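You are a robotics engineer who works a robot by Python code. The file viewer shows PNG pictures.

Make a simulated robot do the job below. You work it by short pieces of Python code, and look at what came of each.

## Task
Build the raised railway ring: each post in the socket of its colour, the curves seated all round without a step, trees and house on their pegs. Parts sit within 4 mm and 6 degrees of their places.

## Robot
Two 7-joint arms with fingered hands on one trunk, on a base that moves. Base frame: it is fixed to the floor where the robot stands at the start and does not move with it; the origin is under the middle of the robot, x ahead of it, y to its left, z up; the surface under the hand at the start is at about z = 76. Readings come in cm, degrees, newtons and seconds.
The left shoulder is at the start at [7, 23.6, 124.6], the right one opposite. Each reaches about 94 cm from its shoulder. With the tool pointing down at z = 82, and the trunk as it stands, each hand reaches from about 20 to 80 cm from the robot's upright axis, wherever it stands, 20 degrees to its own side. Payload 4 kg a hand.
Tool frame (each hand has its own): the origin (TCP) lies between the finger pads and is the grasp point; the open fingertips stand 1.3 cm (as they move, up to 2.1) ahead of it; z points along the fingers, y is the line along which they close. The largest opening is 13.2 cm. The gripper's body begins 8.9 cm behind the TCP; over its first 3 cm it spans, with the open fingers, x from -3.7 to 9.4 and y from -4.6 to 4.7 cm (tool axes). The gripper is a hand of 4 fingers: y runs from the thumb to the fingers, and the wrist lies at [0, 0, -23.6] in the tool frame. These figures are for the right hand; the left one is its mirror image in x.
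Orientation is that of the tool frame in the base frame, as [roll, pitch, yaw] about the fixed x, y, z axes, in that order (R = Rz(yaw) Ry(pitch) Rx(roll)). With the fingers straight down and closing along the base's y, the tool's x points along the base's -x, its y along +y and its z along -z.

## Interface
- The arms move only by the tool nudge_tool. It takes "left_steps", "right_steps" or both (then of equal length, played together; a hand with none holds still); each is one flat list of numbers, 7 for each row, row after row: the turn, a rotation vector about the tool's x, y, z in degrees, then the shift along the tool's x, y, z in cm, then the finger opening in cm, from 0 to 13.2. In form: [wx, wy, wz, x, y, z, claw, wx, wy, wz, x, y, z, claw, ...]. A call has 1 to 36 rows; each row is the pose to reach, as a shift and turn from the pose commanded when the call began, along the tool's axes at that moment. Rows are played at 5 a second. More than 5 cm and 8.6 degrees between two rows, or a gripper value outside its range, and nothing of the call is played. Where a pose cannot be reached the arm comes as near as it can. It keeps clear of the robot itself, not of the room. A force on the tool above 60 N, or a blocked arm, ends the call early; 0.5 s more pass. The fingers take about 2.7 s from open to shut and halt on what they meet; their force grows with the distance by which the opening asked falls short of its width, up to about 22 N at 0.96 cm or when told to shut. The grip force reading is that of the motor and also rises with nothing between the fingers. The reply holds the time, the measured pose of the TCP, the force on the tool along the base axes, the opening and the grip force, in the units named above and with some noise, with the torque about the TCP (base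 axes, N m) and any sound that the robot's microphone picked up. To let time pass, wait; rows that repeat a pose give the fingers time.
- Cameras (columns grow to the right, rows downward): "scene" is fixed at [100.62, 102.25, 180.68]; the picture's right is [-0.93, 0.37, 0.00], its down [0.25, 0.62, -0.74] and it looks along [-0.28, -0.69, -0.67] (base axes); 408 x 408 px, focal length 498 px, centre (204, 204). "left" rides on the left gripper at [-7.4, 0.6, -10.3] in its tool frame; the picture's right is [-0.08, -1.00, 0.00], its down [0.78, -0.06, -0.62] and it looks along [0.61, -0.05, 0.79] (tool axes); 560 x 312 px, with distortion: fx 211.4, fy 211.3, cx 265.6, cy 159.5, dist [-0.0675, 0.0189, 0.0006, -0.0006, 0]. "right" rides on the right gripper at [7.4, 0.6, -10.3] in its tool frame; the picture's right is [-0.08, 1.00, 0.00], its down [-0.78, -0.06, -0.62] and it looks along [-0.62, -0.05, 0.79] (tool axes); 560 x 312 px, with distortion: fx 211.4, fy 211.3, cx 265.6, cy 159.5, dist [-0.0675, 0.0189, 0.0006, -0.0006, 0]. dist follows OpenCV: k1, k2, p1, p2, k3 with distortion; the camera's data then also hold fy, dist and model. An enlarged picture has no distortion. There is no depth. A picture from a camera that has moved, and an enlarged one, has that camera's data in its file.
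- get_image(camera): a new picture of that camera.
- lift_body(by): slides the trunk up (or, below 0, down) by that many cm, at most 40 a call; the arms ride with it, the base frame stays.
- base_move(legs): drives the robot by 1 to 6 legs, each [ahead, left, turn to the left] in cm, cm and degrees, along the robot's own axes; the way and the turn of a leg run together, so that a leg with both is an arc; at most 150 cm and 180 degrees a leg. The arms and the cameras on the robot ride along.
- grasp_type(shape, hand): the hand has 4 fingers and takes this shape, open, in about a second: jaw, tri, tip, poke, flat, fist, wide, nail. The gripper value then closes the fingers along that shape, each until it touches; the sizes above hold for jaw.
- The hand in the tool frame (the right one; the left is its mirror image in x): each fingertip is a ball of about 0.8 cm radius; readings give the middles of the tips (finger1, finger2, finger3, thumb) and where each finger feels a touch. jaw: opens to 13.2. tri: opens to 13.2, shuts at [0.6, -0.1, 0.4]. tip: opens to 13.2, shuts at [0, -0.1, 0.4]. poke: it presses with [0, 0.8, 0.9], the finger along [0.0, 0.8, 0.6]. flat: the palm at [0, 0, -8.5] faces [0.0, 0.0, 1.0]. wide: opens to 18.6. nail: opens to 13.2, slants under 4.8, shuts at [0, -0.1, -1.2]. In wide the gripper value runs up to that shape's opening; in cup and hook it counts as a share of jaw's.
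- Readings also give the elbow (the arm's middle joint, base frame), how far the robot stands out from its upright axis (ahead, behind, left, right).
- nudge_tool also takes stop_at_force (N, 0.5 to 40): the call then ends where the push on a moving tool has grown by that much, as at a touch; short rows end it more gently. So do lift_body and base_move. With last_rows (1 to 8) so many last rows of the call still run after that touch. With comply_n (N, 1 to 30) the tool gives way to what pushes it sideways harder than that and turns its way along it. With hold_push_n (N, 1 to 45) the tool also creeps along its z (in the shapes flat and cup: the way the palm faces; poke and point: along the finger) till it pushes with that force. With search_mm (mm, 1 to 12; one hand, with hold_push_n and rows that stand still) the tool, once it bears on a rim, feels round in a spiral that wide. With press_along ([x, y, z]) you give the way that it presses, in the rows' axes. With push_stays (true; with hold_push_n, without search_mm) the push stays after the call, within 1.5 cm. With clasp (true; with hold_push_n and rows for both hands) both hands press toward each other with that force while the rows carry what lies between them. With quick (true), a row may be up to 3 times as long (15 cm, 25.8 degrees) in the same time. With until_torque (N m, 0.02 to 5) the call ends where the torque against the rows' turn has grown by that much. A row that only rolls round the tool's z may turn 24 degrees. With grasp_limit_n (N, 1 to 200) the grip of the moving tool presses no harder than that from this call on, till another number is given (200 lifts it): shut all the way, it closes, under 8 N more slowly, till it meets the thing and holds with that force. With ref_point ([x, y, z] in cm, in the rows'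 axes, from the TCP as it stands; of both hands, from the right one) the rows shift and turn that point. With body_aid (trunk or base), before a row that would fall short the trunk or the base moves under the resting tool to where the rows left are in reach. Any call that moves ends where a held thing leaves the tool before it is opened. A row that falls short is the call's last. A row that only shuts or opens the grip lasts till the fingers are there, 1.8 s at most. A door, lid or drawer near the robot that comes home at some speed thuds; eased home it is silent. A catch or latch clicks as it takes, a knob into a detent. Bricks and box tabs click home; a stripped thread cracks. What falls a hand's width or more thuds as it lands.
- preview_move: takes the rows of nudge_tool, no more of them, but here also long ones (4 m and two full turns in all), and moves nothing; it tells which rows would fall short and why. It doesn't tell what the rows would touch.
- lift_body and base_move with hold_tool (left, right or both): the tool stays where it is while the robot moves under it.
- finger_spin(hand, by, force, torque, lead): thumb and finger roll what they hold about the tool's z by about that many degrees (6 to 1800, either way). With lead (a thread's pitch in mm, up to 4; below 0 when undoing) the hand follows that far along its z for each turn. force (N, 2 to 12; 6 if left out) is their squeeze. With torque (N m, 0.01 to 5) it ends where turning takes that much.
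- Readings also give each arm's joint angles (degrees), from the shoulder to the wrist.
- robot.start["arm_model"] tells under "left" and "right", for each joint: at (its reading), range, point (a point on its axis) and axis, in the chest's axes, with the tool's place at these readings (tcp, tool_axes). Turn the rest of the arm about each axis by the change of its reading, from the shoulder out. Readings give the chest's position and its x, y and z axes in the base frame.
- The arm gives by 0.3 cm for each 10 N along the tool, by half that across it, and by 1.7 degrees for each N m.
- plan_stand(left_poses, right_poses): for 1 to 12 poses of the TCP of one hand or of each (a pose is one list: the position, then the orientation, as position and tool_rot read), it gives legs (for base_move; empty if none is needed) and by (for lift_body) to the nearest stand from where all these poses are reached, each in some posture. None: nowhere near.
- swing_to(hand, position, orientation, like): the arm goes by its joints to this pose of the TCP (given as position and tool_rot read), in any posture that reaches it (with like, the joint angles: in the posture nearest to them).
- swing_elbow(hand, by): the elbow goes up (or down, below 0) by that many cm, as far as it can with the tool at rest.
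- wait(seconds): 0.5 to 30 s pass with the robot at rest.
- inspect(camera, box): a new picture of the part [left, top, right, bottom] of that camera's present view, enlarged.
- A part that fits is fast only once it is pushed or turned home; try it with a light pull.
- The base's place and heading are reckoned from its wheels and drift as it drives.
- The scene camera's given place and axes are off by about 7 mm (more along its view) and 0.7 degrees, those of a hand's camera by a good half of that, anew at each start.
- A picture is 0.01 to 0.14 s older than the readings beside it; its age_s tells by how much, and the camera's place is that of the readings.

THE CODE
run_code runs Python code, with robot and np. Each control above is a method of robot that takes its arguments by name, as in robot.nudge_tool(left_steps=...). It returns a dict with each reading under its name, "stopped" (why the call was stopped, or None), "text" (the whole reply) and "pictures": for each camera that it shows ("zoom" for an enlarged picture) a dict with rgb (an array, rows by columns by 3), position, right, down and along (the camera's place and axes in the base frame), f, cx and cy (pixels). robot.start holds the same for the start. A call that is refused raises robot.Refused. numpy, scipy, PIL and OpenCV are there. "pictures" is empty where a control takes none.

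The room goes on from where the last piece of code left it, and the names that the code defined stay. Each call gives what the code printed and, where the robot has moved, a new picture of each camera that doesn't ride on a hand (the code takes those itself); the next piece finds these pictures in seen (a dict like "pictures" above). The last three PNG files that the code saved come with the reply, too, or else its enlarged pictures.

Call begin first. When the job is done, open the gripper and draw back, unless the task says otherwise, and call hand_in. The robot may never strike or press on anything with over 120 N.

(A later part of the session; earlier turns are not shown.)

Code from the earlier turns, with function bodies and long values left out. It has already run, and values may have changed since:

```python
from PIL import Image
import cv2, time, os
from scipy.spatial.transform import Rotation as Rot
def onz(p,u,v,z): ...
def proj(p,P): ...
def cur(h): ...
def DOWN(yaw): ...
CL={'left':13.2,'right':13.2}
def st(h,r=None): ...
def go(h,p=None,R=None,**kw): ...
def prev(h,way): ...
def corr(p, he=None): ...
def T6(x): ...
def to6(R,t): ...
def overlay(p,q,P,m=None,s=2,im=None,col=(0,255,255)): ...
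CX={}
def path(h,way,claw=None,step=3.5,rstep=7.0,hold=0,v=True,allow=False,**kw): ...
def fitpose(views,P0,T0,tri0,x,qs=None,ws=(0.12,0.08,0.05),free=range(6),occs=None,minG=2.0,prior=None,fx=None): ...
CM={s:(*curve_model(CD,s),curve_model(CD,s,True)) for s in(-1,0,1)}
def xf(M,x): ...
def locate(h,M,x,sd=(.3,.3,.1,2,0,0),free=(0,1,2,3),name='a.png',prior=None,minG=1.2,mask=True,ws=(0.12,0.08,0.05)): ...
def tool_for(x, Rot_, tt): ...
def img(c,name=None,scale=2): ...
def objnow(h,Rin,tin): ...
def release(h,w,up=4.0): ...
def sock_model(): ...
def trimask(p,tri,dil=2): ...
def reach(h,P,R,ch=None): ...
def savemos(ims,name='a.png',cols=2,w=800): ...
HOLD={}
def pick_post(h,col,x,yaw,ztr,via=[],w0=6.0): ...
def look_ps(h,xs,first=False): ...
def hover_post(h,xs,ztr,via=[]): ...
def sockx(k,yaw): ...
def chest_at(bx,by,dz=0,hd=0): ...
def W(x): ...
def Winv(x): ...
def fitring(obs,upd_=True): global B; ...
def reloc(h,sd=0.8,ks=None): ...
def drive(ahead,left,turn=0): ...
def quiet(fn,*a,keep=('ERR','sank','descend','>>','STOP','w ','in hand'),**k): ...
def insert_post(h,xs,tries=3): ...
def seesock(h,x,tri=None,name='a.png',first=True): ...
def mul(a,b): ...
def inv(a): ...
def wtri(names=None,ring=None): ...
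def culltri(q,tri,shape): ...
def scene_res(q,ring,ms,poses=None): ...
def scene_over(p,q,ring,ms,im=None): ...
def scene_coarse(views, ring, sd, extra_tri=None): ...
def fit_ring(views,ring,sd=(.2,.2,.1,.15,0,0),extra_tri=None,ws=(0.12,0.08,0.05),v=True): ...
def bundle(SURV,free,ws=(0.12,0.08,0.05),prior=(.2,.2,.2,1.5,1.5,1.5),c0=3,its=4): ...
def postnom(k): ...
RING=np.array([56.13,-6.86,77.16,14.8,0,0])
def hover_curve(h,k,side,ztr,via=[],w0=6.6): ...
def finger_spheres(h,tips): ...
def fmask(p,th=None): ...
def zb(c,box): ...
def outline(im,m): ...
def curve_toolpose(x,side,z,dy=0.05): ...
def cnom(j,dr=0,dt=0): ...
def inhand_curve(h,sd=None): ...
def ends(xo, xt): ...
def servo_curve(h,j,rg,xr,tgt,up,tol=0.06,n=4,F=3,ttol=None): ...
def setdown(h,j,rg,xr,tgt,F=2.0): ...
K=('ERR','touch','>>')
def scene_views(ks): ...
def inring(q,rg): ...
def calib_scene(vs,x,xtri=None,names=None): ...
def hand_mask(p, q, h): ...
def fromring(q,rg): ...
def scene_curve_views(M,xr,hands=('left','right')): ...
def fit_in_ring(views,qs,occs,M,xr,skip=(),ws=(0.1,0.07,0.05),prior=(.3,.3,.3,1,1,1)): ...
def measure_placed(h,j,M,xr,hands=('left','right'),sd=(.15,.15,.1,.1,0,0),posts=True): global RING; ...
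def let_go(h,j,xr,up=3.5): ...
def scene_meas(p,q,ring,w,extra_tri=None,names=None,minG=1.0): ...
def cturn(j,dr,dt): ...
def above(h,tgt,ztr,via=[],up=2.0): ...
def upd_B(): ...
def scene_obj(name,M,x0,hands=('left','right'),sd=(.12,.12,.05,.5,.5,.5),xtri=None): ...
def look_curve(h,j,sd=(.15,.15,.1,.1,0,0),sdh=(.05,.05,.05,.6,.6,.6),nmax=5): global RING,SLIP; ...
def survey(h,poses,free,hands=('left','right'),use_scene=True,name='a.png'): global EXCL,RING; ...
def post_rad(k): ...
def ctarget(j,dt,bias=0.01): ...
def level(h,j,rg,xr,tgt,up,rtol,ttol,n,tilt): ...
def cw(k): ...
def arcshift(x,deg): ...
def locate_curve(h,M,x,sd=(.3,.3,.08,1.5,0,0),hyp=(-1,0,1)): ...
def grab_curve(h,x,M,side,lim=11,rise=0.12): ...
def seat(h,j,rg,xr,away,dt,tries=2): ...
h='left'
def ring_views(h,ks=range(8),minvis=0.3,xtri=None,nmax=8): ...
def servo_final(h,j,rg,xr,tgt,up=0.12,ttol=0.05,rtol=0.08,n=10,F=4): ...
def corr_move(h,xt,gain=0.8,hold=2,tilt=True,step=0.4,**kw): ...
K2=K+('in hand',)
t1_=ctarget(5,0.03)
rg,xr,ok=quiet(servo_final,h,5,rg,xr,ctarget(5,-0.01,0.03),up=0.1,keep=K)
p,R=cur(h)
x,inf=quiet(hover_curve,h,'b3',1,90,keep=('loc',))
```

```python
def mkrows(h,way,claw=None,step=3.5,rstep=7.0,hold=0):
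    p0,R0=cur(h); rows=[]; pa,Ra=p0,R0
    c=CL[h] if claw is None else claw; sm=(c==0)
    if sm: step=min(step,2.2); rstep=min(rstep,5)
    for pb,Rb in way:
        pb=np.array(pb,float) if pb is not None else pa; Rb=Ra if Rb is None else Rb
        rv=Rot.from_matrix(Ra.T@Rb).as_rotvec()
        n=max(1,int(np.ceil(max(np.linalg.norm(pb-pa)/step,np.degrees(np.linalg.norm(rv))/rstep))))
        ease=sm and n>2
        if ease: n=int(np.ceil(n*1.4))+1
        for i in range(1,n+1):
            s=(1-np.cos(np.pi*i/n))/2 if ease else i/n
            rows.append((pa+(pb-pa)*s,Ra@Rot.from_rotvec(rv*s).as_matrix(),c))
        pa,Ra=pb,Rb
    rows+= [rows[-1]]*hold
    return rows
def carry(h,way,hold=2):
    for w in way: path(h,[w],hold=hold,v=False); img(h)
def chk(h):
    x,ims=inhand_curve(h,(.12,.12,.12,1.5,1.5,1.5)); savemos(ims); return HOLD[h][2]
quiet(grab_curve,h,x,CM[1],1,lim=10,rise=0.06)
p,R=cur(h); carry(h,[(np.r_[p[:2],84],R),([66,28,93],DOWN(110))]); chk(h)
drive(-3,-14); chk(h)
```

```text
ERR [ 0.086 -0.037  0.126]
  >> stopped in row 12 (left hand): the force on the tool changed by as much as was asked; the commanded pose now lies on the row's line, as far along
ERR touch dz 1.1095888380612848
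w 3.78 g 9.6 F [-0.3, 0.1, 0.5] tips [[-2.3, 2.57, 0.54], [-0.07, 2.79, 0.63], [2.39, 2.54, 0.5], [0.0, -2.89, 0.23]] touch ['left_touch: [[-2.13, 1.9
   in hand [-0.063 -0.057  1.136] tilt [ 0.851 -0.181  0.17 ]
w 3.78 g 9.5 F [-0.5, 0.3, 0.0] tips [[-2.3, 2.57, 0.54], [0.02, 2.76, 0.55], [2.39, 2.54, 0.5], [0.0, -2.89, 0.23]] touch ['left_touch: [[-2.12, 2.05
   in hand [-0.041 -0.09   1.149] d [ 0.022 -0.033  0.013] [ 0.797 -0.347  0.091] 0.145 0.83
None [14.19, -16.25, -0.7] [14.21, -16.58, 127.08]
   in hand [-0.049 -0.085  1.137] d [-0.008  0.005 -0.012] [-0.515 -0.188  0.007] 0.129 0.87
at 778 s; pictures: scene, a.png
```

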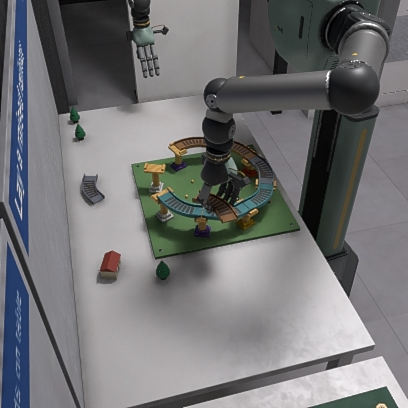

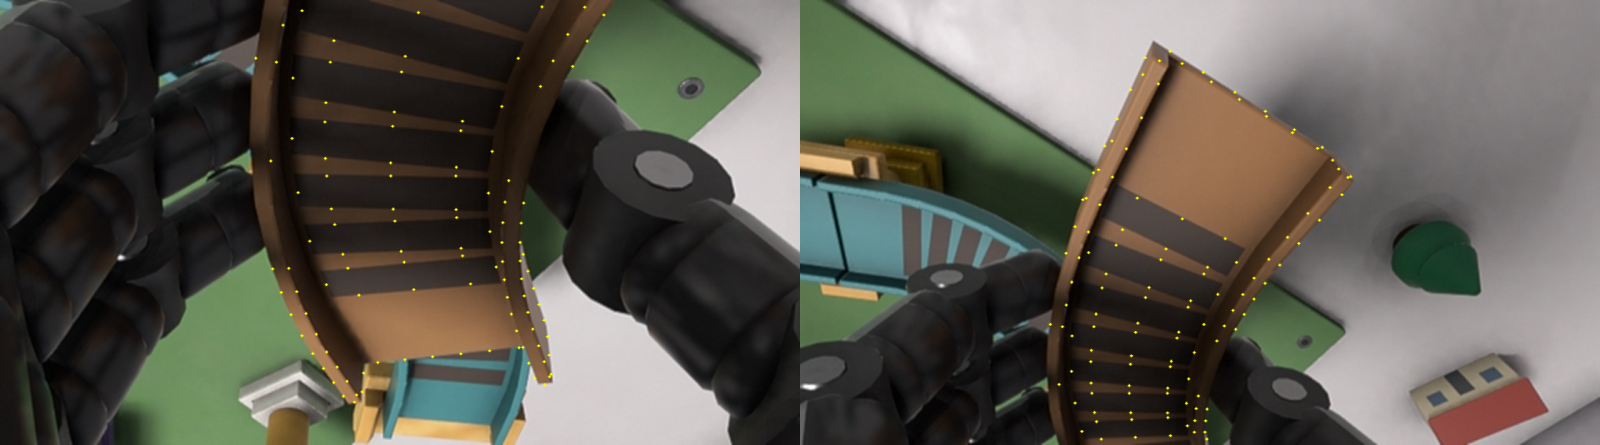

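```python
import inspect as _i
print(st('left')); print(st('right'))
print(RING, ctarget(6,0.3))
```

```text
left pos [62.803, 13.928, 92.939] rot [-179.798, 0.154, -69.857] F [0.4, -0.6, -1.3] w 3.78 g 9.8 q [107.0, 54.3, -118.2, 110.2, -73.3, 4.1, -15.1]
None
right pos [57.16, -66.99, 92.81] rot [180.0, 0.0, 179.7] F [0.0, 0.5, 0.1] w 13.1 g 0.0 q [106.7, 79.0, -114.3, 101.6, -81.6, 1.4, 21.5]
None
[56.288 -6.763 77.214 14.869  0.     0.   ] [  6.958 -15.988   7.9   -66.648   0.      0.   ]
at 778 s; pictures: none, as the robot has not moved
```

```python
h='left'
M,Rin,tin=HOLD[h]
tgt=ctarget(6,0.3); P,R=tool_for(mul(RING,tgt)+[0,0,3,0,0,0],Rin,tin); print(P,Rot.from_matrix(R).as_euler('xyz',degrees=True))
p,R0=cur(h)
way=[([62,3,93],DOWN(150)),([P[0],P[1],93],R),(P,R)]
print(prev(h,way))
img('scene','s.png')
```

```text
[ 67.057 -20.49   89.251] [176.202  -6.624  38.701]
every row is in reach
left fingertips at the last pose, as now bent (base frame): [[67.0, -23.9, 88.6], [68.9, -22.6, 88.9], [70.5, -21.0, 89.1], [65.3, -18.1, 88.7]]
{'stopped': None, 'text': 'every row is in reach\nleft fingertips at the last pose, as now bent (base frame): [[67.0, -23.9, 88.6], [68.9, -22.6, 88.9], [70.5, -21.0, 89.1], [65.3, -18.1, 88.7]]', 'every row is in reach': '', 'left fingertips at the last pose, as now bent (base frame)': [[67.0, -23.9, 88.6], [68.9, -22.6, 88.9], [70.5, -21.0, 89.1], [65.3, -18.1, 88.7]], 'pictures': {}}
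at 778 s; pictures: scene, s.png
```

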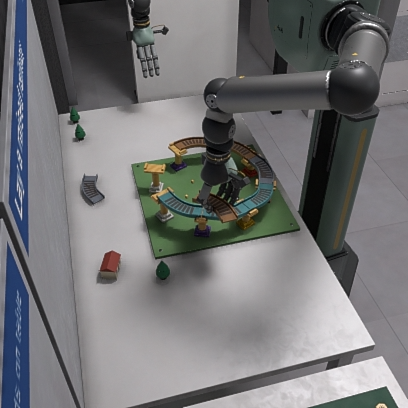

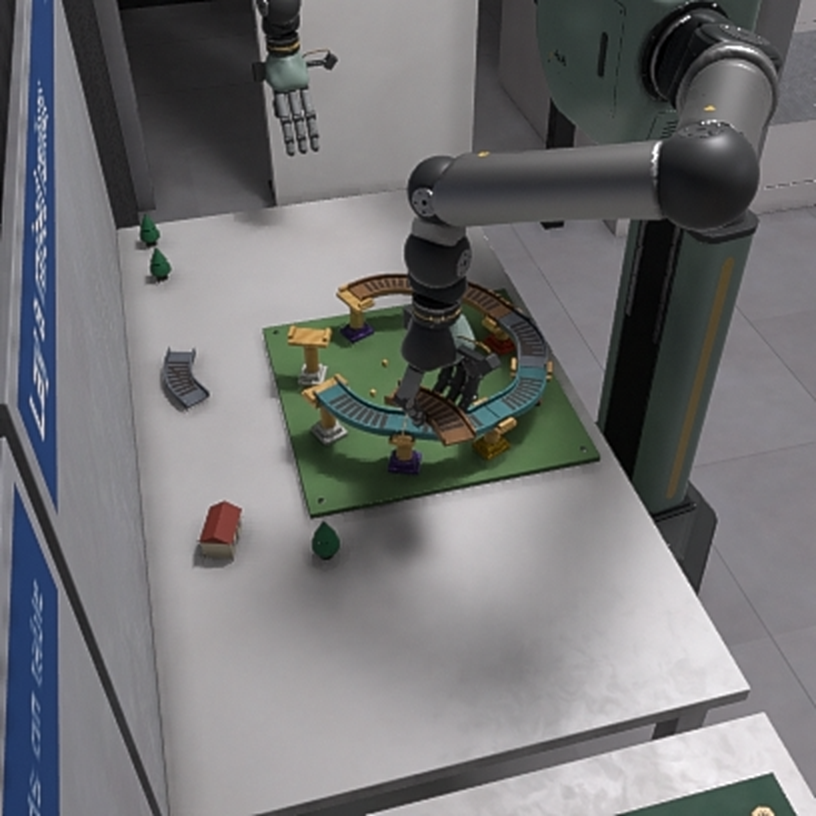

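```python
carry(h,way[:2]); 
go(h,P+[0,0,0.5],R,hold=2)
rg,xr=look_curve(h,6,sd=(.5,.5,.1,.5,0,0),sdh=(.2,.2,.1,2,2,2)); print(RING)
rg,xr=look_curve(h,6); print(RING)
```

```text
left pos [67.21, -20.33, 89.89] rot [176.1, -6.5, 38.9] F [-0.5, 0.4, 0.3] w 3.75 g 10.1 q [98.6, 1.7, -112.6, 87.0, -68.6, 1.9, 124.7]
   in hand [-0.054 -0.117  1.142] d [-0.005 -0.032  0.005] [-0.371  0.276 -0.283] 0.122 0.84
ring [56.222 -6.887 77.231 14.675  0.058 -0.039] med 0.205 681 inl 0.67 sig [0.005 0.01  0.01  0.015 0.028 0.026]
ERR [ 0.3 -0.6  1.5] ends [-0.13  0.49  3.63] [-0.06  0.57  3.69] | hand-only [-0.    0.01 -0.05] scene n 132 0.24 slip [-0.4  0.3 -0.3]
[56.234 -6.864 77.194 14.678  0.     0.   ]
   in hand [-0.052 -0.115  1.143] d [0.002 0.002 0.001] [-0.096 -0.05   0.001] 0.123 0.85
ring [56.23  -6.858 77.201 14.665  0.017  0.005] med 0.242 674 inl 0.63 sig [0.005 0.011 0.011 0.017 0.029 0.026]
ERR [ 0.2 -0.7  1.5] ends [-0.13  0.49  3.63] [-0.05  0.56  3.68] | hand-only [ 0.01 -0.   -0.02] scene n 132 0.23 slip [-0.1 -0.1  0. ]
[56.233 -6.865 77.192 14.68   0.     0.   ]
at 787 s; pictures: scene, a.png
```

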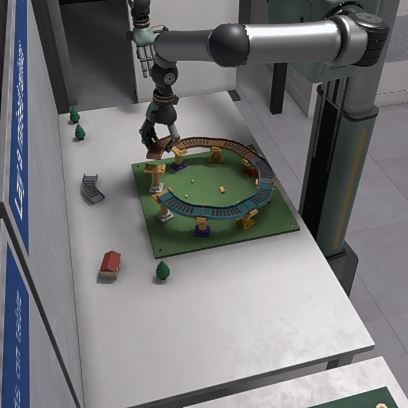

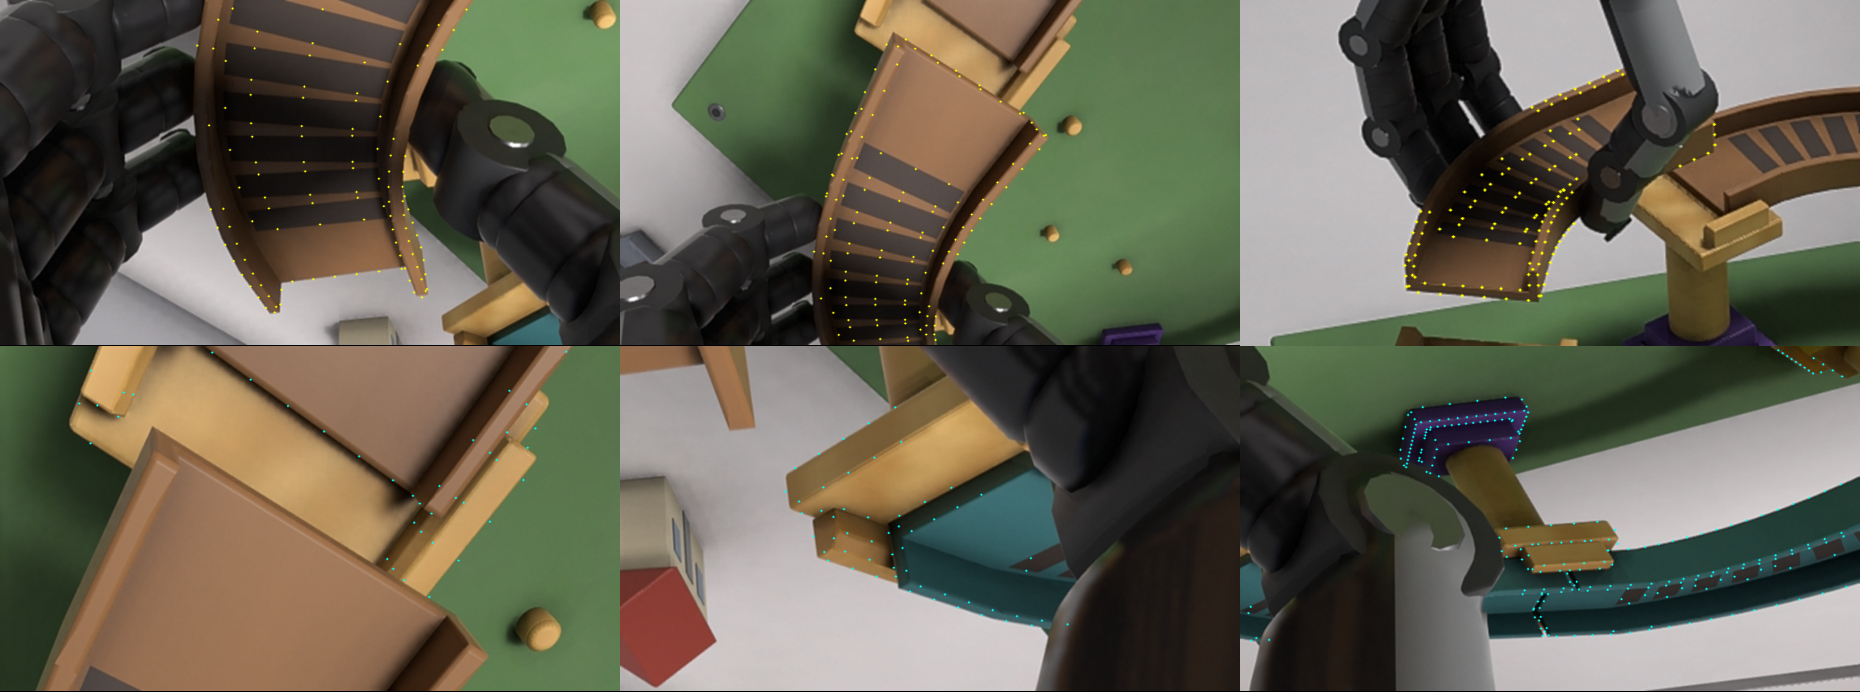

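```python
rg,xr,ok=quiet(seat,h,6,rg,xr,0.3,-0.01); print(ok, ends(xr,cnom(6))); st(h)
```

```text
in hand [-0.053 -0.107  1.137] d [-0.001  0.008 -0.006] [-0.306 -0.101  0.002] 0.119 0.85
ERR [-0.2 -0.4  0.9] ends [-0.05  0.18  1.56] [-0.09  0.24  1.5 ] | hand-only [-0.01  0.01 -0.06] scene n 132 0.21 slip [-0.3 -0.1  0. ]
   in hand [-0.053 -0.106  1.137] d [0.    0.001 0.001] [-0.033 -0.019  0.015] 0.127 0.87
ERR [-0.2 -0.4  0.8] ends [-0.07  0.26  1.04] [-0.04  0.3   0.99] | hand-only [ 0.    0.01 -0.04] scene n 129 0.20 slip [-0. -0.  0.]
   in hand [-0.056 -0.107  1.134] d [-0.003 -0.001 -0.003] [-0.008 -0.    -0.009] 0.122 0.85
ERR [ 0.  -0.8  0.3] ends [0.01 0.14 0.67] [0.04 0.12 0.67] | hand-only [-0.01  0.02 -0.05] scene n 128 0.21 slip [-0. -0. -0.]
   in hand [-0.056 -0.106  1.134] d [-0.     0.001  0.   ] [ 0.079 -0.005  0.015] 0.124 0.84
ERR [ 0.  -0.7  0.4] ends [-0.03  0.05  0.67] [-0.06  0.08  0.68] | hand-only [-0.    0.07 -0.06] scene n 128 0.21 slip [ 0.1 -0.   0. ]
   in hand [-0.056 -0.101  1.135] d [0.    0.005 0.   ] [-0.133 -0.016  0.008] 0.133 0.83
ERR [ 0.  -0.8 -0.2] ends [-0.13 -0.1   0.31] [-0.12  0.01  0.31] | hand-only [ 0.02 -0.01  0.01] scene n 124 0.22 slip [-0.1 -0.   0. ]
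   in hand [-0.061 -0.102  1.13 ] d [-0.005 -0.002 -0.005] [ 0.128 -0.032 -0.069] 0.148 0.81
ERR [-0.1 -0.7 -0.1] ends [-0.13 -0.02  0.23] [-0.1   0.07  0.21] | hand-only [ 0.01  0.01 -0.01] scene n 120 0.21 slip [ 0.1 -0.  -0.1]
   in hand [-0.061 -0.1    1.125] d [ 0.     0.002 -0.004] [-0.139 -0.166  0.071] 0.118 0.83
ERR [-0.2 -0.8 -0.2] ends [-0.02  0.04  0.15] [0.05 0.02 0.1 ] | hand-only [ 0.01  0.01 -0.01] scene n 125 0.19 slip [-0.1 -0.2  0.1]
   in hand [-0.059 -0.099  1.131] d [0.002 0.001 0.005] [-0.07   0.024 -0.052] 0.131 0.84
ERR [-0.2 -0.9 -0.1] ends [-0.13  0.02  0.15] [-0.06  0.1   0.11] | hand-only [ 0.01  0.02 -0.01] scene n 125 0.20 slip [-0.1  0.  -0.1]
   in hand [-0.056 -0.102  1.113] d [ 0.003 -0.003 -0.018] [ 0.715 -0.035  0.118] 0.119 0.83
ERR [-0.2 -0.1 -0.2] ends [-0.14 -0.07  0.13] [-0.1   0.03  0.09] | hand-only [0.03 0.   0.02] scene n 121 0.24 slip [ 0.7 -0.   0.1]
   in hand [-0.06  -0.102  1.123] d [-0.004 -0.001  0.01 ] [-0.234  0.002 -0.071] 0.125 0.82
ERR [-0.3 -0.3 -0.2] ends [-0.02 -0.11  0.16] [-0.05 -0.08  0.11] | hand-only [ 0.01  0.01 -0.  ] scene n 126 0.23 slip [-0.2  0.  -0.1]
   in hand [-0.052 -0.098  1.129] d [0.008 0.004 0.006] [-0.433  0.098 -0.025] 0.12 0.81
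ERR [-0.2 -0.8 -0.2] ends [0.03 0.06 0.16] [0.1  0.01 0.12] | hand-only [-0.01  0.   -0.02] scene n 127 0.19 slip [-0.4  0.1 -0. ]
   in hand [-0.055 -0.103  1.11 ] d [-0.002 -0.005 -0.019] [ 0.667 -0.088  0.119] 0.124 0.82
ERR [-0.3 -0.1 -0.2] ends [ 0.02 -0.01  0.15] [ 0.05 -0.04  0.09] | hand-only [ 0.    0.04 -0.02] scene n 126 0.20 slip [ 0.7 -0.1  0.1]
True [array([ 0.023, -0.011,  0.146]), array([ 0.049, -0.041,  0.089])]
left pos [66.688, -20.979, 86.216] rot [176.528, -6.519, 37.298] F [0.7, -0.1, 0.4] w 3.74 g 9.8 q [95.7, -0.2, -115.6, 84.6, -65.5, 0.4, 123.0]
at 798 s; pictures: scene, a.png
```

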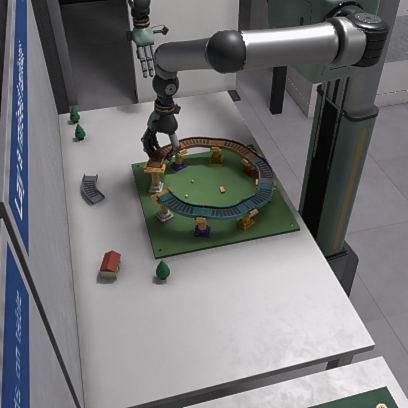

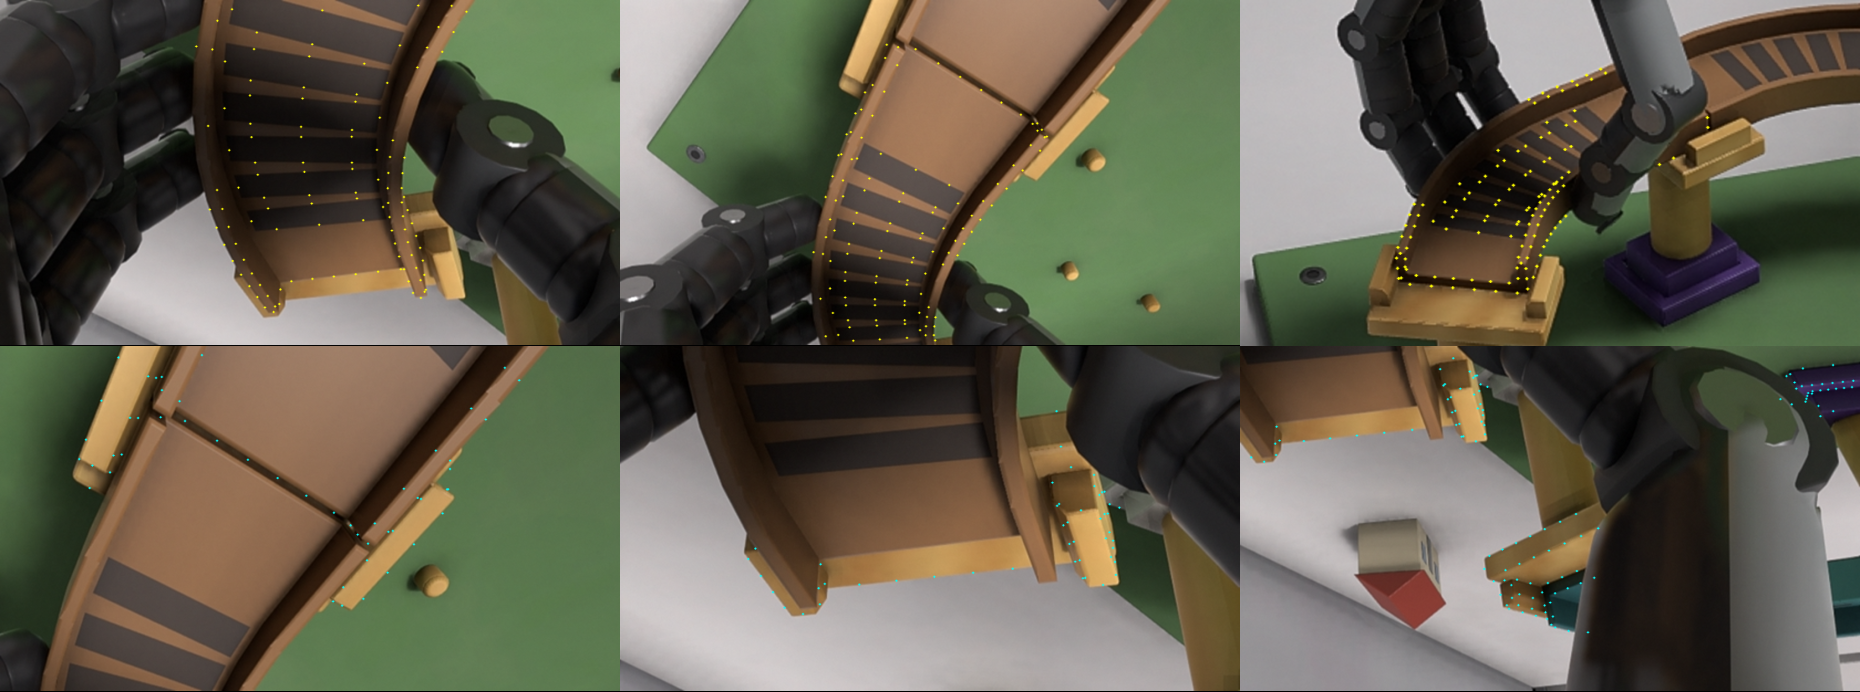

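```python
r=let_go(h,6,xr); print(r); st(h); print(CX)
```

```text
ring [56.353 -6.906 77.184 14.682 -0.055  0.09 ] med 0.210 842 inl 0.68 sig [0.005 0.007 0.008 0.016 0.025 0.02 ]
   fit [(133, 0.1), (138, 0.13), (174, 0.14)]
ERR placed 6 [ 0.054 -0.034  0.067] [-0.097 -0.213 -0.389] ends [ 0.018 -0.016  0.072] [ 0.082 -0.058  0.05 ]
[  6.681 -16.219   7.967 -67.888  -0.213  -0.096]
left pos [66.973, -20.862, 89.644] rot [176.376, -6.641, 37.272] F [0.0, 0.6, 0.0] w 6.13 g 0.0 q [98.7, 1.1, -112.9, 86.8, -68.3, 2.3, 123.6]
{'t1': array([ 41.32 ,  27.388,  76.541, 178.403,   2.522,   5.911]), 't2': array([ 52.417,  27.043,  76.555, 177.973,   3.055,   5.873]), 'b1': array([ 43.777,  44.369,  76.597, 170.101,   2.393,  -5.899]), 'b2': array([ 55.532,  44.057,  76.574, 169.266,   2.576,  -5.804]), 't3': array([ 64.655,  39.746,  76.578, 168.123,   2.599,   5.904]), 'b3': array([ 76.506,  40.322,  76.585, 175.085,   2.526,  -5.871]), 'g1': array([ 51.  , -39.45,  76.1 , 182.7 ,   0.  ,   0.  ])}
at 803 s; pictures: scene, a.png
```

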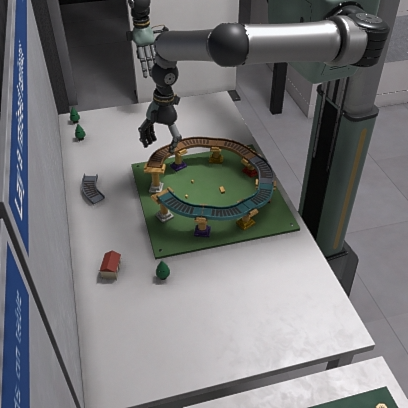

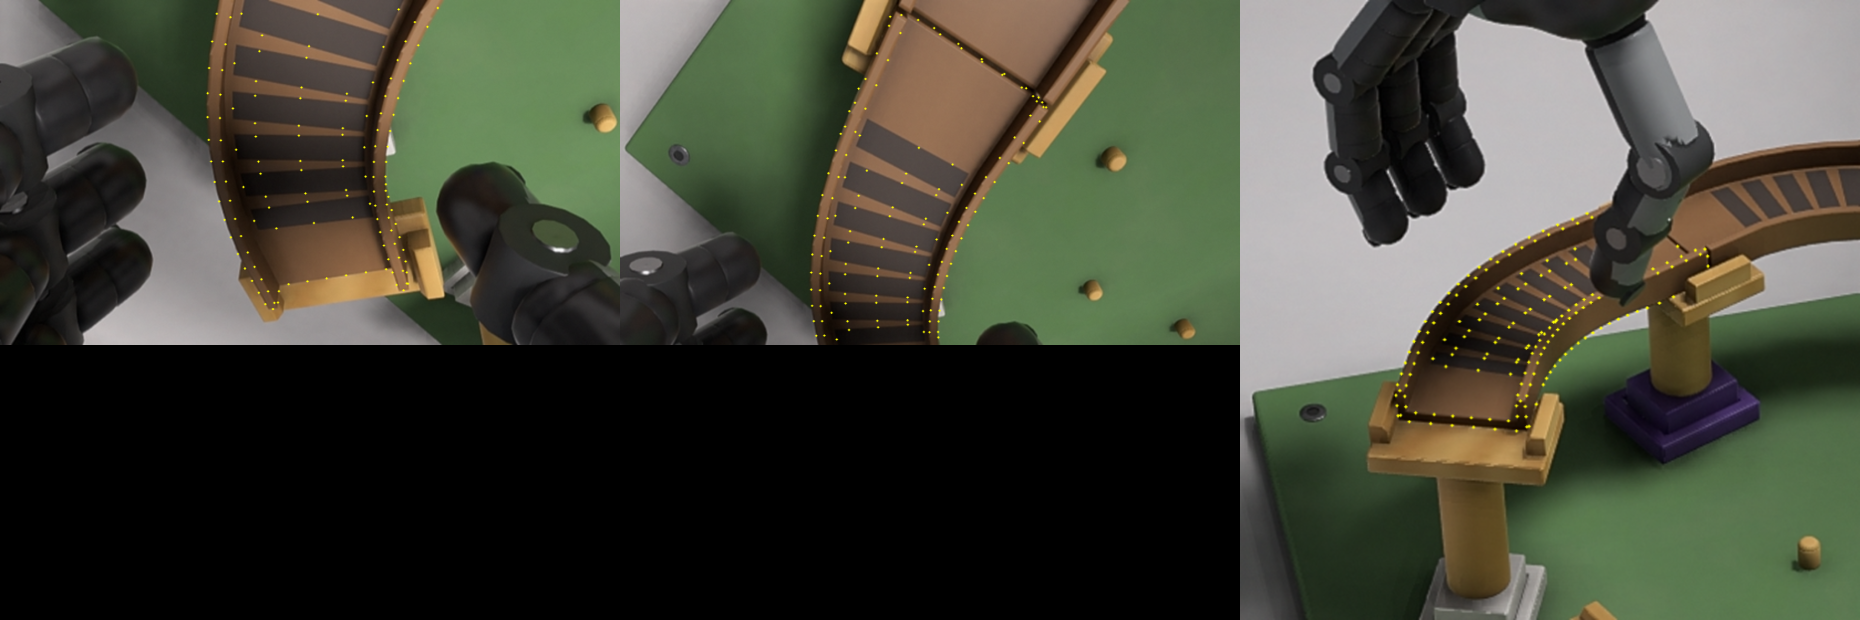

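```python
p,R=cur(h); go(h,p+[0,0,3.5],DOWN(217),claw=13.2,hold=1)
SV=quiet(survey,h,[(None,0),([72,-12,93],215),([73,-4,93],190),([70,2,93],160)],['C6','C0','P7','P0']); st(h)
```

```text
left pos [66.93, -20.65, 93.3] rot [-179.8, 0.2, 37.2] F [0.6, 0.2, -0.5] w 11.8 g 0.0 q [101.3, 1.5, -110.9, 81.6, -71.1, 14.2, 118.2]
ERR C6 [ 0.05 -0.06  0.07] [ 0.1 -0.4 -0.5] ends [ 0.01 -0.04  0.05] [ 0.08 -0.08  0.07]
ERR C0 [0.05 0.   0.06] [-0.1 -0.2  0. ] ends [0.05 0.02 0.06] [ 0.04 -0.01  0.04]
ERR P7 [-0.05 -0.03  0.03] [-0.   0.   0.1] top [-0.04 -0.03  0.03]
ERR P0 [-0.03  0.01  0.04] [0.2 0.1 0.3] top [-0.02 -0.02  0.04]
left pos [69.998, 1.97, 92.72] rot [-179.808, -0.008, -20.334] F [-1.3, 0.3, 0.7] w 13.15 g 0.0 q [109.8, 28.6, -126.2, 95.5, -62.1, 14.5, 45.4]
at 809 s; pictures: scene, 2972_zoom.png, 2974_zoom.png, 2976_zoom.png
```

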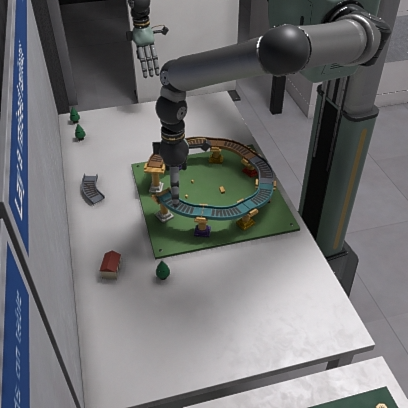

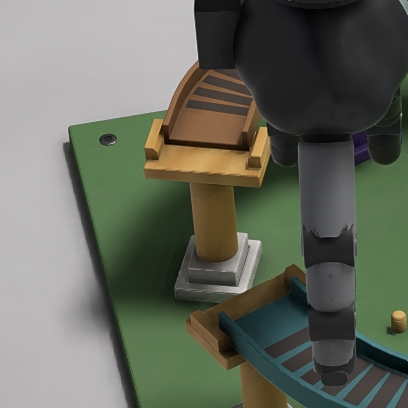

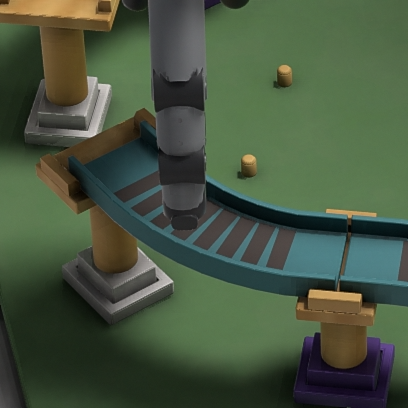

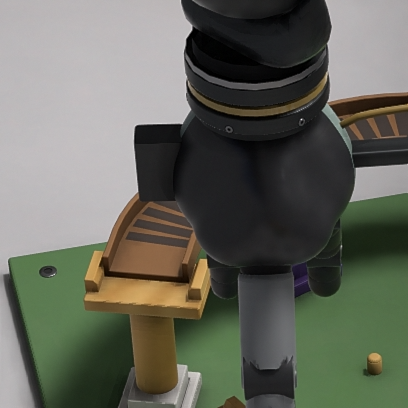

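```python
path('left',[([70,2,96],DOWN(160)),([56,22,96],DOWN(150))],hold=1)
r=drive(6,11); print(r['text'][:900] if r else None)
```

```text
left pos [56.24, 22.02, 96.11] rot [179.9, -0.1, -29.8] F [-0.6, -0.8, 0.1] w 13.15 g 0.1 q [126.1, 70.6, -132.9, 120.5, -76.9, 5.5, 17.0]
None [20.02, -6.12, -0.7] [20.22, -5.76, 127.2]
time: 812.7
left_position: [62.1, 32.7, 96.08]
left_tool_rot: [179.9, -0.2, -29.8]
left_force: [-0.4, 0.3, -0.4]
left_moment: [0.01, 0.03, 0.0]
left_width: 13.15
left_grip_force: 0.0
left_shape: jaw
left_fingertips: [[-2.38, 7.43, 0.48], [-0.02, 7.42, 0.63], [2.32, 7.41, 0.51], [-0.04, -7.55, 0.28]]
left_joint angles: [126.2, 70.7, -132.8, 120.6, -77.0, 5.5, 17.0]
left_elbow: [40.12, 49.55, 133.65]
right_position: [63.16, -56.17, 92.89]
right_tool_rot: [-179.9, -0.1, 179.8]
right_force: [-0.2, -0.9, -0.8]
right_moment: [0.02, 0.01, 0.01]
right_width: 13.1
right_grip_force: 0.0
right_shape: jaw
right_fingertips: [[2.29, 7.49, 0.46], [-0.01, 7.35, 0.55], [-2.26, 7.41, 0.57], [0.03, -7.42, 0.33]]
right_joint angles: [106.5, 78.9, -114.4, 101.5, -81.3, 1.3, 21.5]
right_elbow: [35.82, -62.91, 128.56]
trunk travel left (down, up): [-75.2, 18.8]
robot x, y, heading: [20.02, -6.12, -0.7]
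stands
at 813 s; pictures: scene
```

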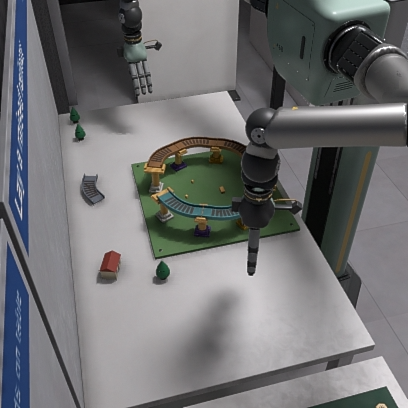

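```python
r=drive(7,1)
h='right'
way=[([72,-50,95],DOWN(45)),([80,-30,95],DOWN(90))]
prev(h,way); path(h,way,hold=2); f=img(h,'h.png')
```

```text
None [27.28, -5.01, -0.8] [27.44, -5.04, 127.17]
every row is in reach
right fingertips at the last pose, as now bent (base frame): [[72.6, -32.3, 94.5], [72.6, -30.0, 94.4], [72.6, -27.7, 94.5], [87.5, -30.0, 94.6]]
right pos [79.87, -29.88, 94.85] rot [179.8, -0.3, -90.1] F [0.6, -0.1, 0.7] w 13.1 g 0.0 q [109.0, 40.4, -119.1, 102.1, -71.1, 10.6, -30.9]
at 819 s; pictures: scene, h.png
```

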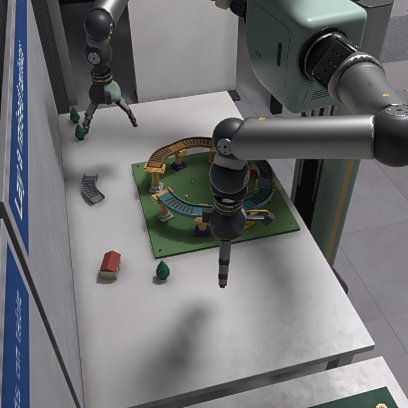

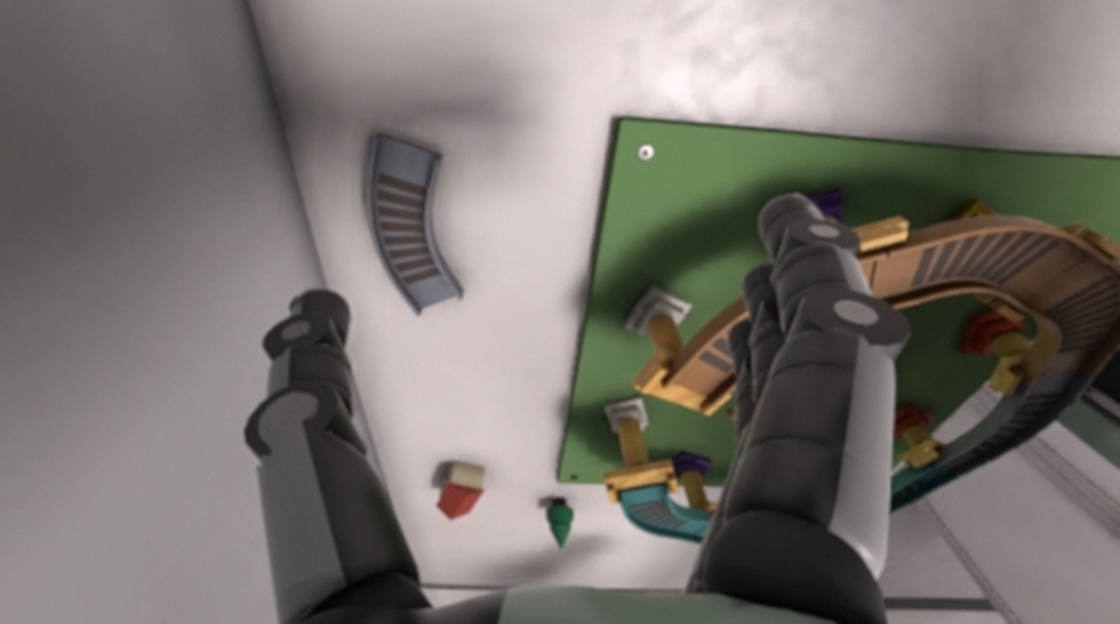

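```python
vs=ring_views(h); x,mss=fit_ring(vs,RING,(.7,.7,.1,.7,0,0)); RING=np.r_[x[:4],0,0]; upd_B(); print(RING)
q=corr(f)
for uv in [(375/2,133/2),(441/2,156/2),(462/2,295/2),(419/2,313/2)]: print(onz(q,uv,77.4) if onz.__code__.co_argcount==3 else onz(q,*uv,77.4))
for uv in [(248/2,5/2),(283/2,130/2),(325/2,280/2),(385/2,490/2),(420/2,585/2)]: print('wall',onz(q,uv,75.9) if onz.__code__.co_argcount==3 else onz(q,*uv,75.9))
```

```text
ring [56.13  -6.857 77.171 14.522  0.082  0.177] med 0.211 1687 inl 0.70 sig [0.003 0.004 0.002 0.012 0.008 0.012]
[56.13  -6.857 77.171 14.522  0.     0.   ]
[ 90.113 -31.699  77.4  ]
[ 86.183 -29.849  77.4  ]
[ 86.83  -18.638  77.4  ]
[ 90.818 -17.091  77.4  ]
wall [ 96.    -39.169  75.9  ]
wall [ 96.921 -32.204  75.9  ]
wall [ 98.606 -20.116  75.9  ]
wall [103.84   13.709  75.9  ]
wall [108.12  48.94  75.9 ]
at 819 s; pictures: 2990_zoom.png, 2991_zoom.png, 2992_zoom.png
```

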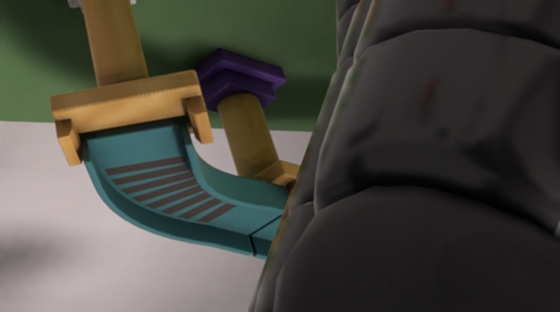

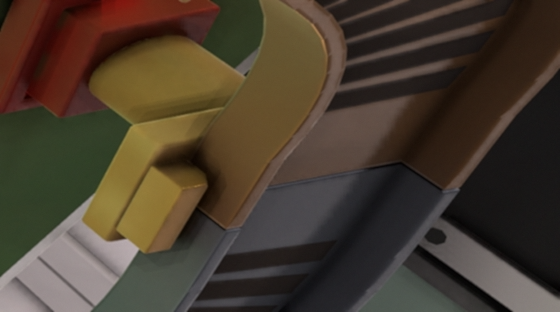

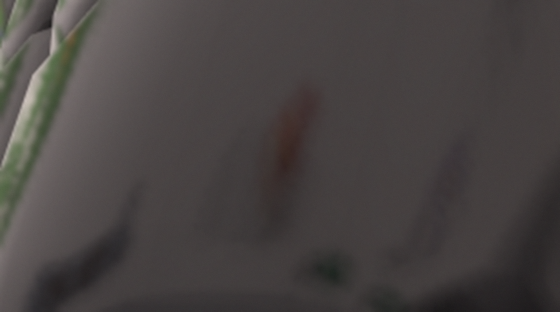

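```python
x0=np.array([89.8,-24.4,76.2,-3,0,0.]); xg,inf=locate_curve(h,CM[0],x0,sd=(.4,.4,.15,1.5,0,0)); print(xg)
```

```text
hyp -1 [ 90.474 -25.254  76.169  -5.4  ] 0.63
hyp 0 [ 90.313 -24.219  76.4    -2.939] 0.84
hyp 1 [ 90.456 -24.265  76.35   -1.013] 0.76
loc [ 90.373 -24.383  76.56   -1.383   0.      0.   ] sc 0.75 0.47 199 0.36 sig [0.018 0.02  0.044 0.086]
[ 90.373 -24.383  76.56   -1.383   0.      0.   ]
at 819 s; pictures: a.png
```

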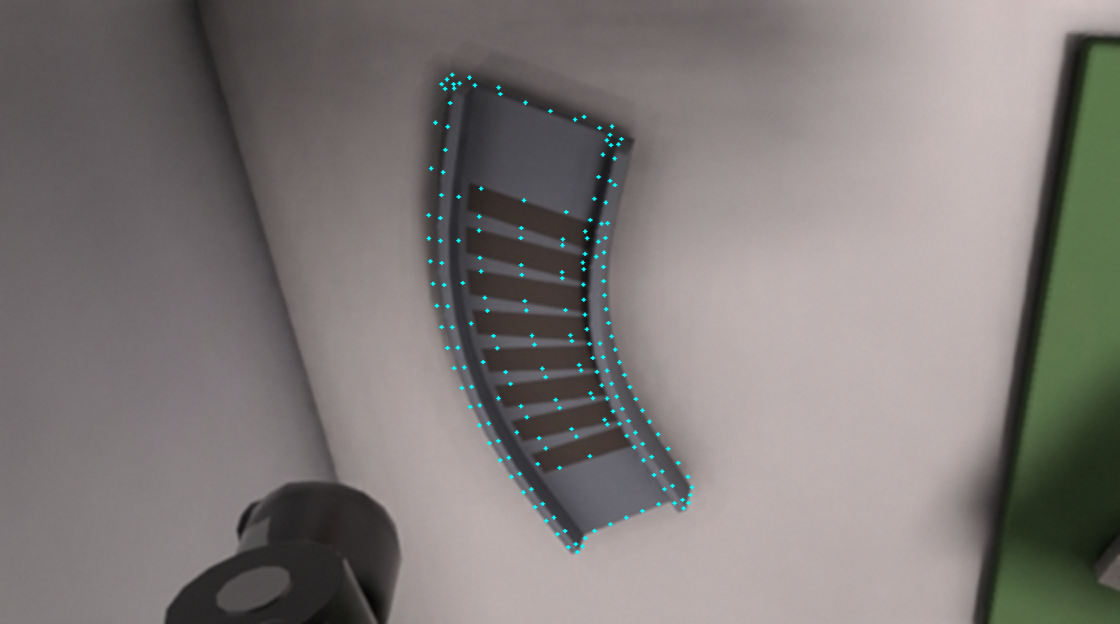

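```python
go(h,[85,-24,88],DOWN(88),claw=8,hold=2)
xg2,inf=locate(h,CM[0],np.r_[xg[:2],76.3,xg[3],0,0],sd=(.3,.3,.2,1.5,3,2),free=(0,1,2,3,4,5),minG=1.0); print(xg2)
```

```text
right pos [85.49, -23.89, 88.16] rot [-179.5, 0.1, -92.0] F [-0.1, 0.8, 0.0] w 8.37 g 2.9 q [98.7, 26.6, -118.8, 84.6, -65.5, 9.6, -30.6]
loc [ 90.375 -24.302  76.235  -0.879   0.729   2.16 ] sc 0.70 0.386 189 0.46 sig [0.014 0.013 0.041 0.108 0.447 0.417]
[ 90.375 -24.302  76.235  -0.879   0.729   2.16 ]
at 820 s; pictures: scene, a.png
```

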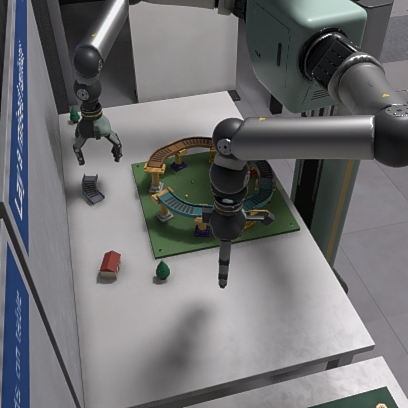

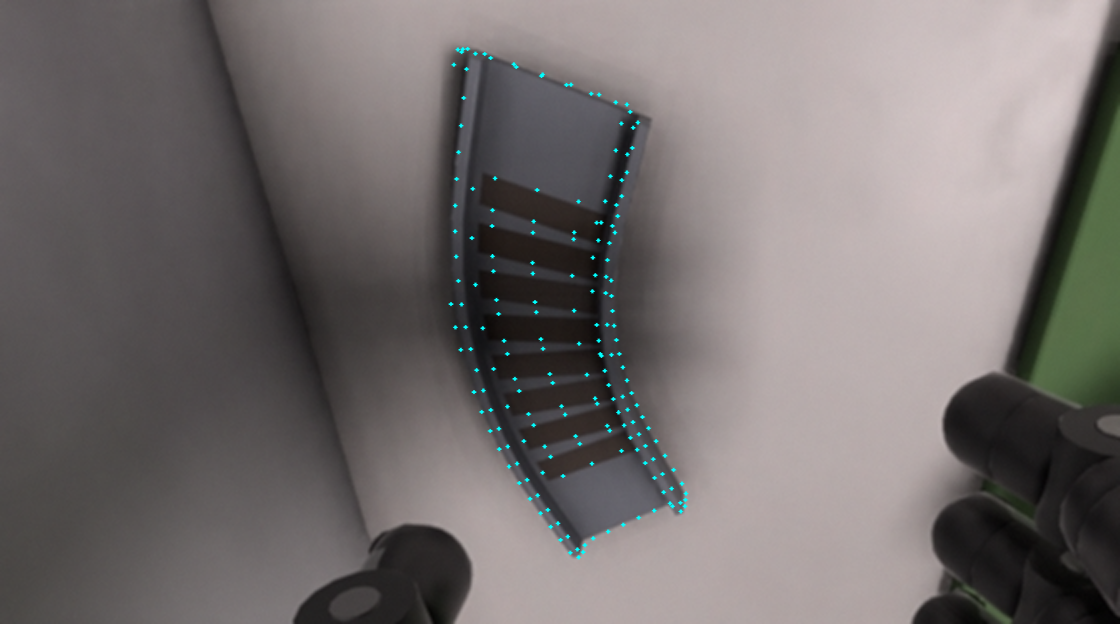

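```python
p=inf['p']; occ=[fmask(p)]; M=CM[0]
res=[]
for yw,xx in ((-3,90.3),(-4,90.25),(-2.2,90.3)):
    x,i2=fitpose([p],*M,np.array([xx,-24.3,76.3,yw,0,0]),free=(0,1,2,3),occs=occ,minG=1.0,ws=(0.15,0.12,0.08,0.05))
    x,i2=fitpose([p],*M,x,free=(0,1,2,3,4,5),occs=occ,minG=1.0,ws=(0.08,0.05))
    print(x,i2['med'],i2['n'],i2['inl']); res.append((i2['med'],x,i2))
_,xg,i2=min(res,key=lambda r:r[0]); Image.fromarray(overlay(p,corr(p),xf(M,xg),i2['ms'][0])).save('a.png')
q=corr(p)
for uv in [(212/2,10/2),(290/2,270/2),(365/2,525/2)]: print('wall',onz(q,*uv,75.9))
```

```text
[ 90.268 -24.235  76.296  -2.95   -0.414  -0.122] 0.164 207 0.71
[ 90.268 -24.234  76.297  -2.948  -0.429  -0.126] 0.168 207 0.71
[ 90.268 -24.234  76.294  -2.95   -0.399  -0.12 ] 0.165 207 0.71
wall [ 96.588 -33.06   75.9  ]
wall [ 97.448 -27.033  75.9  ]
wall [ 98.789 -18.029  75.9  ]
at 820 s; pictures: a.png
```

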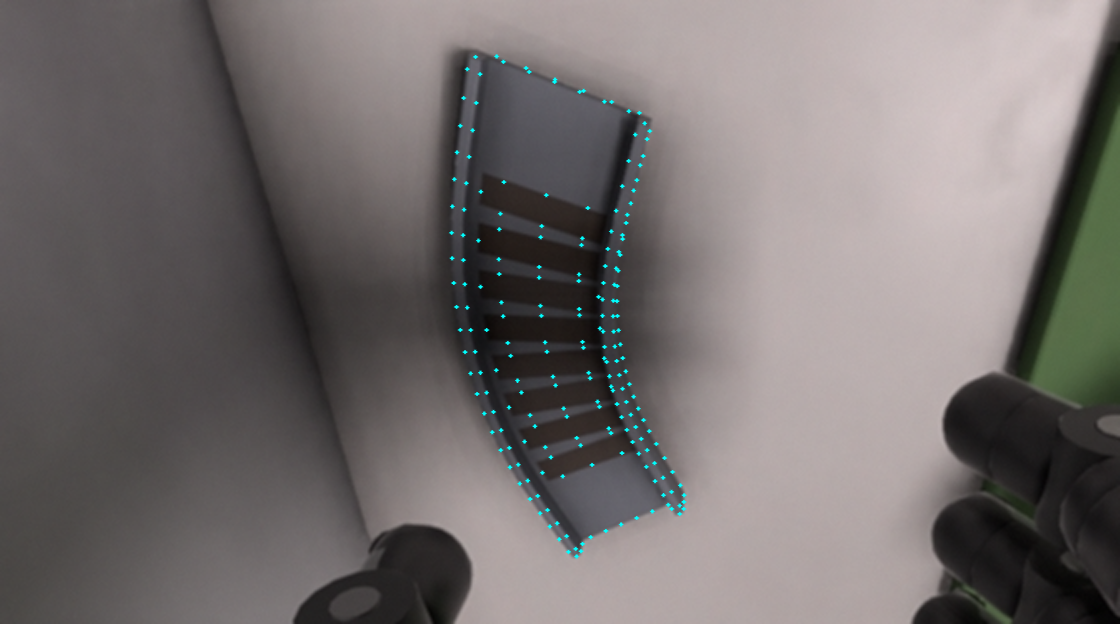

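```python
go(h,[85,-24,84],DOWN(87),claw=5.8,hold=3)
P,R=cur(h)
s=robot.get_image(camera='scene')['pictures']['scene']; q=corr(s)
c=proj(q,np.array([P+[0,0,8]]))[0]; print(c)
box=[int(c[0]-45),int(c[1]-60),int(c[0]+45),int(c[1]+30)]
z=zb('scene',box); q=corr(z)
im=Image.fromarray(z['rgb']).resize((1020,1020),Image.LANCZOS); from PIL import ImageDraw
d=ImageDraw.Draw(im); sc=1020/z['rgb'].shape[1]
for yy in (-8,-7,-6,-5,0,5,6,7,8):
    pts=np.array([P+R@np.array([0,yy,zz]) for zz in (1.3,-16)]); uv=(proj(q,pts)+0.5)*sc; d.line([tuple(uv[0]),tuple(uv[1])],fill=(255,255,0) if yy%2 else (0,255,255)); d.text(tuple(uv[0]),str(yy),fill=(255,0,0))
im.save('a.png')
```

```text
right pos [84.78, -24.2, 84.12] rot [179.6, 0.0, -92.8] F [0.0, -0.8, 0.4] w 5.69 g 0.1 q [94.4, 26.0, -119.7, 82.2, -63.0, 7.8, -31.0]
[ 99.896 145.947]
at 822 s; pictures: scene, a.png
```

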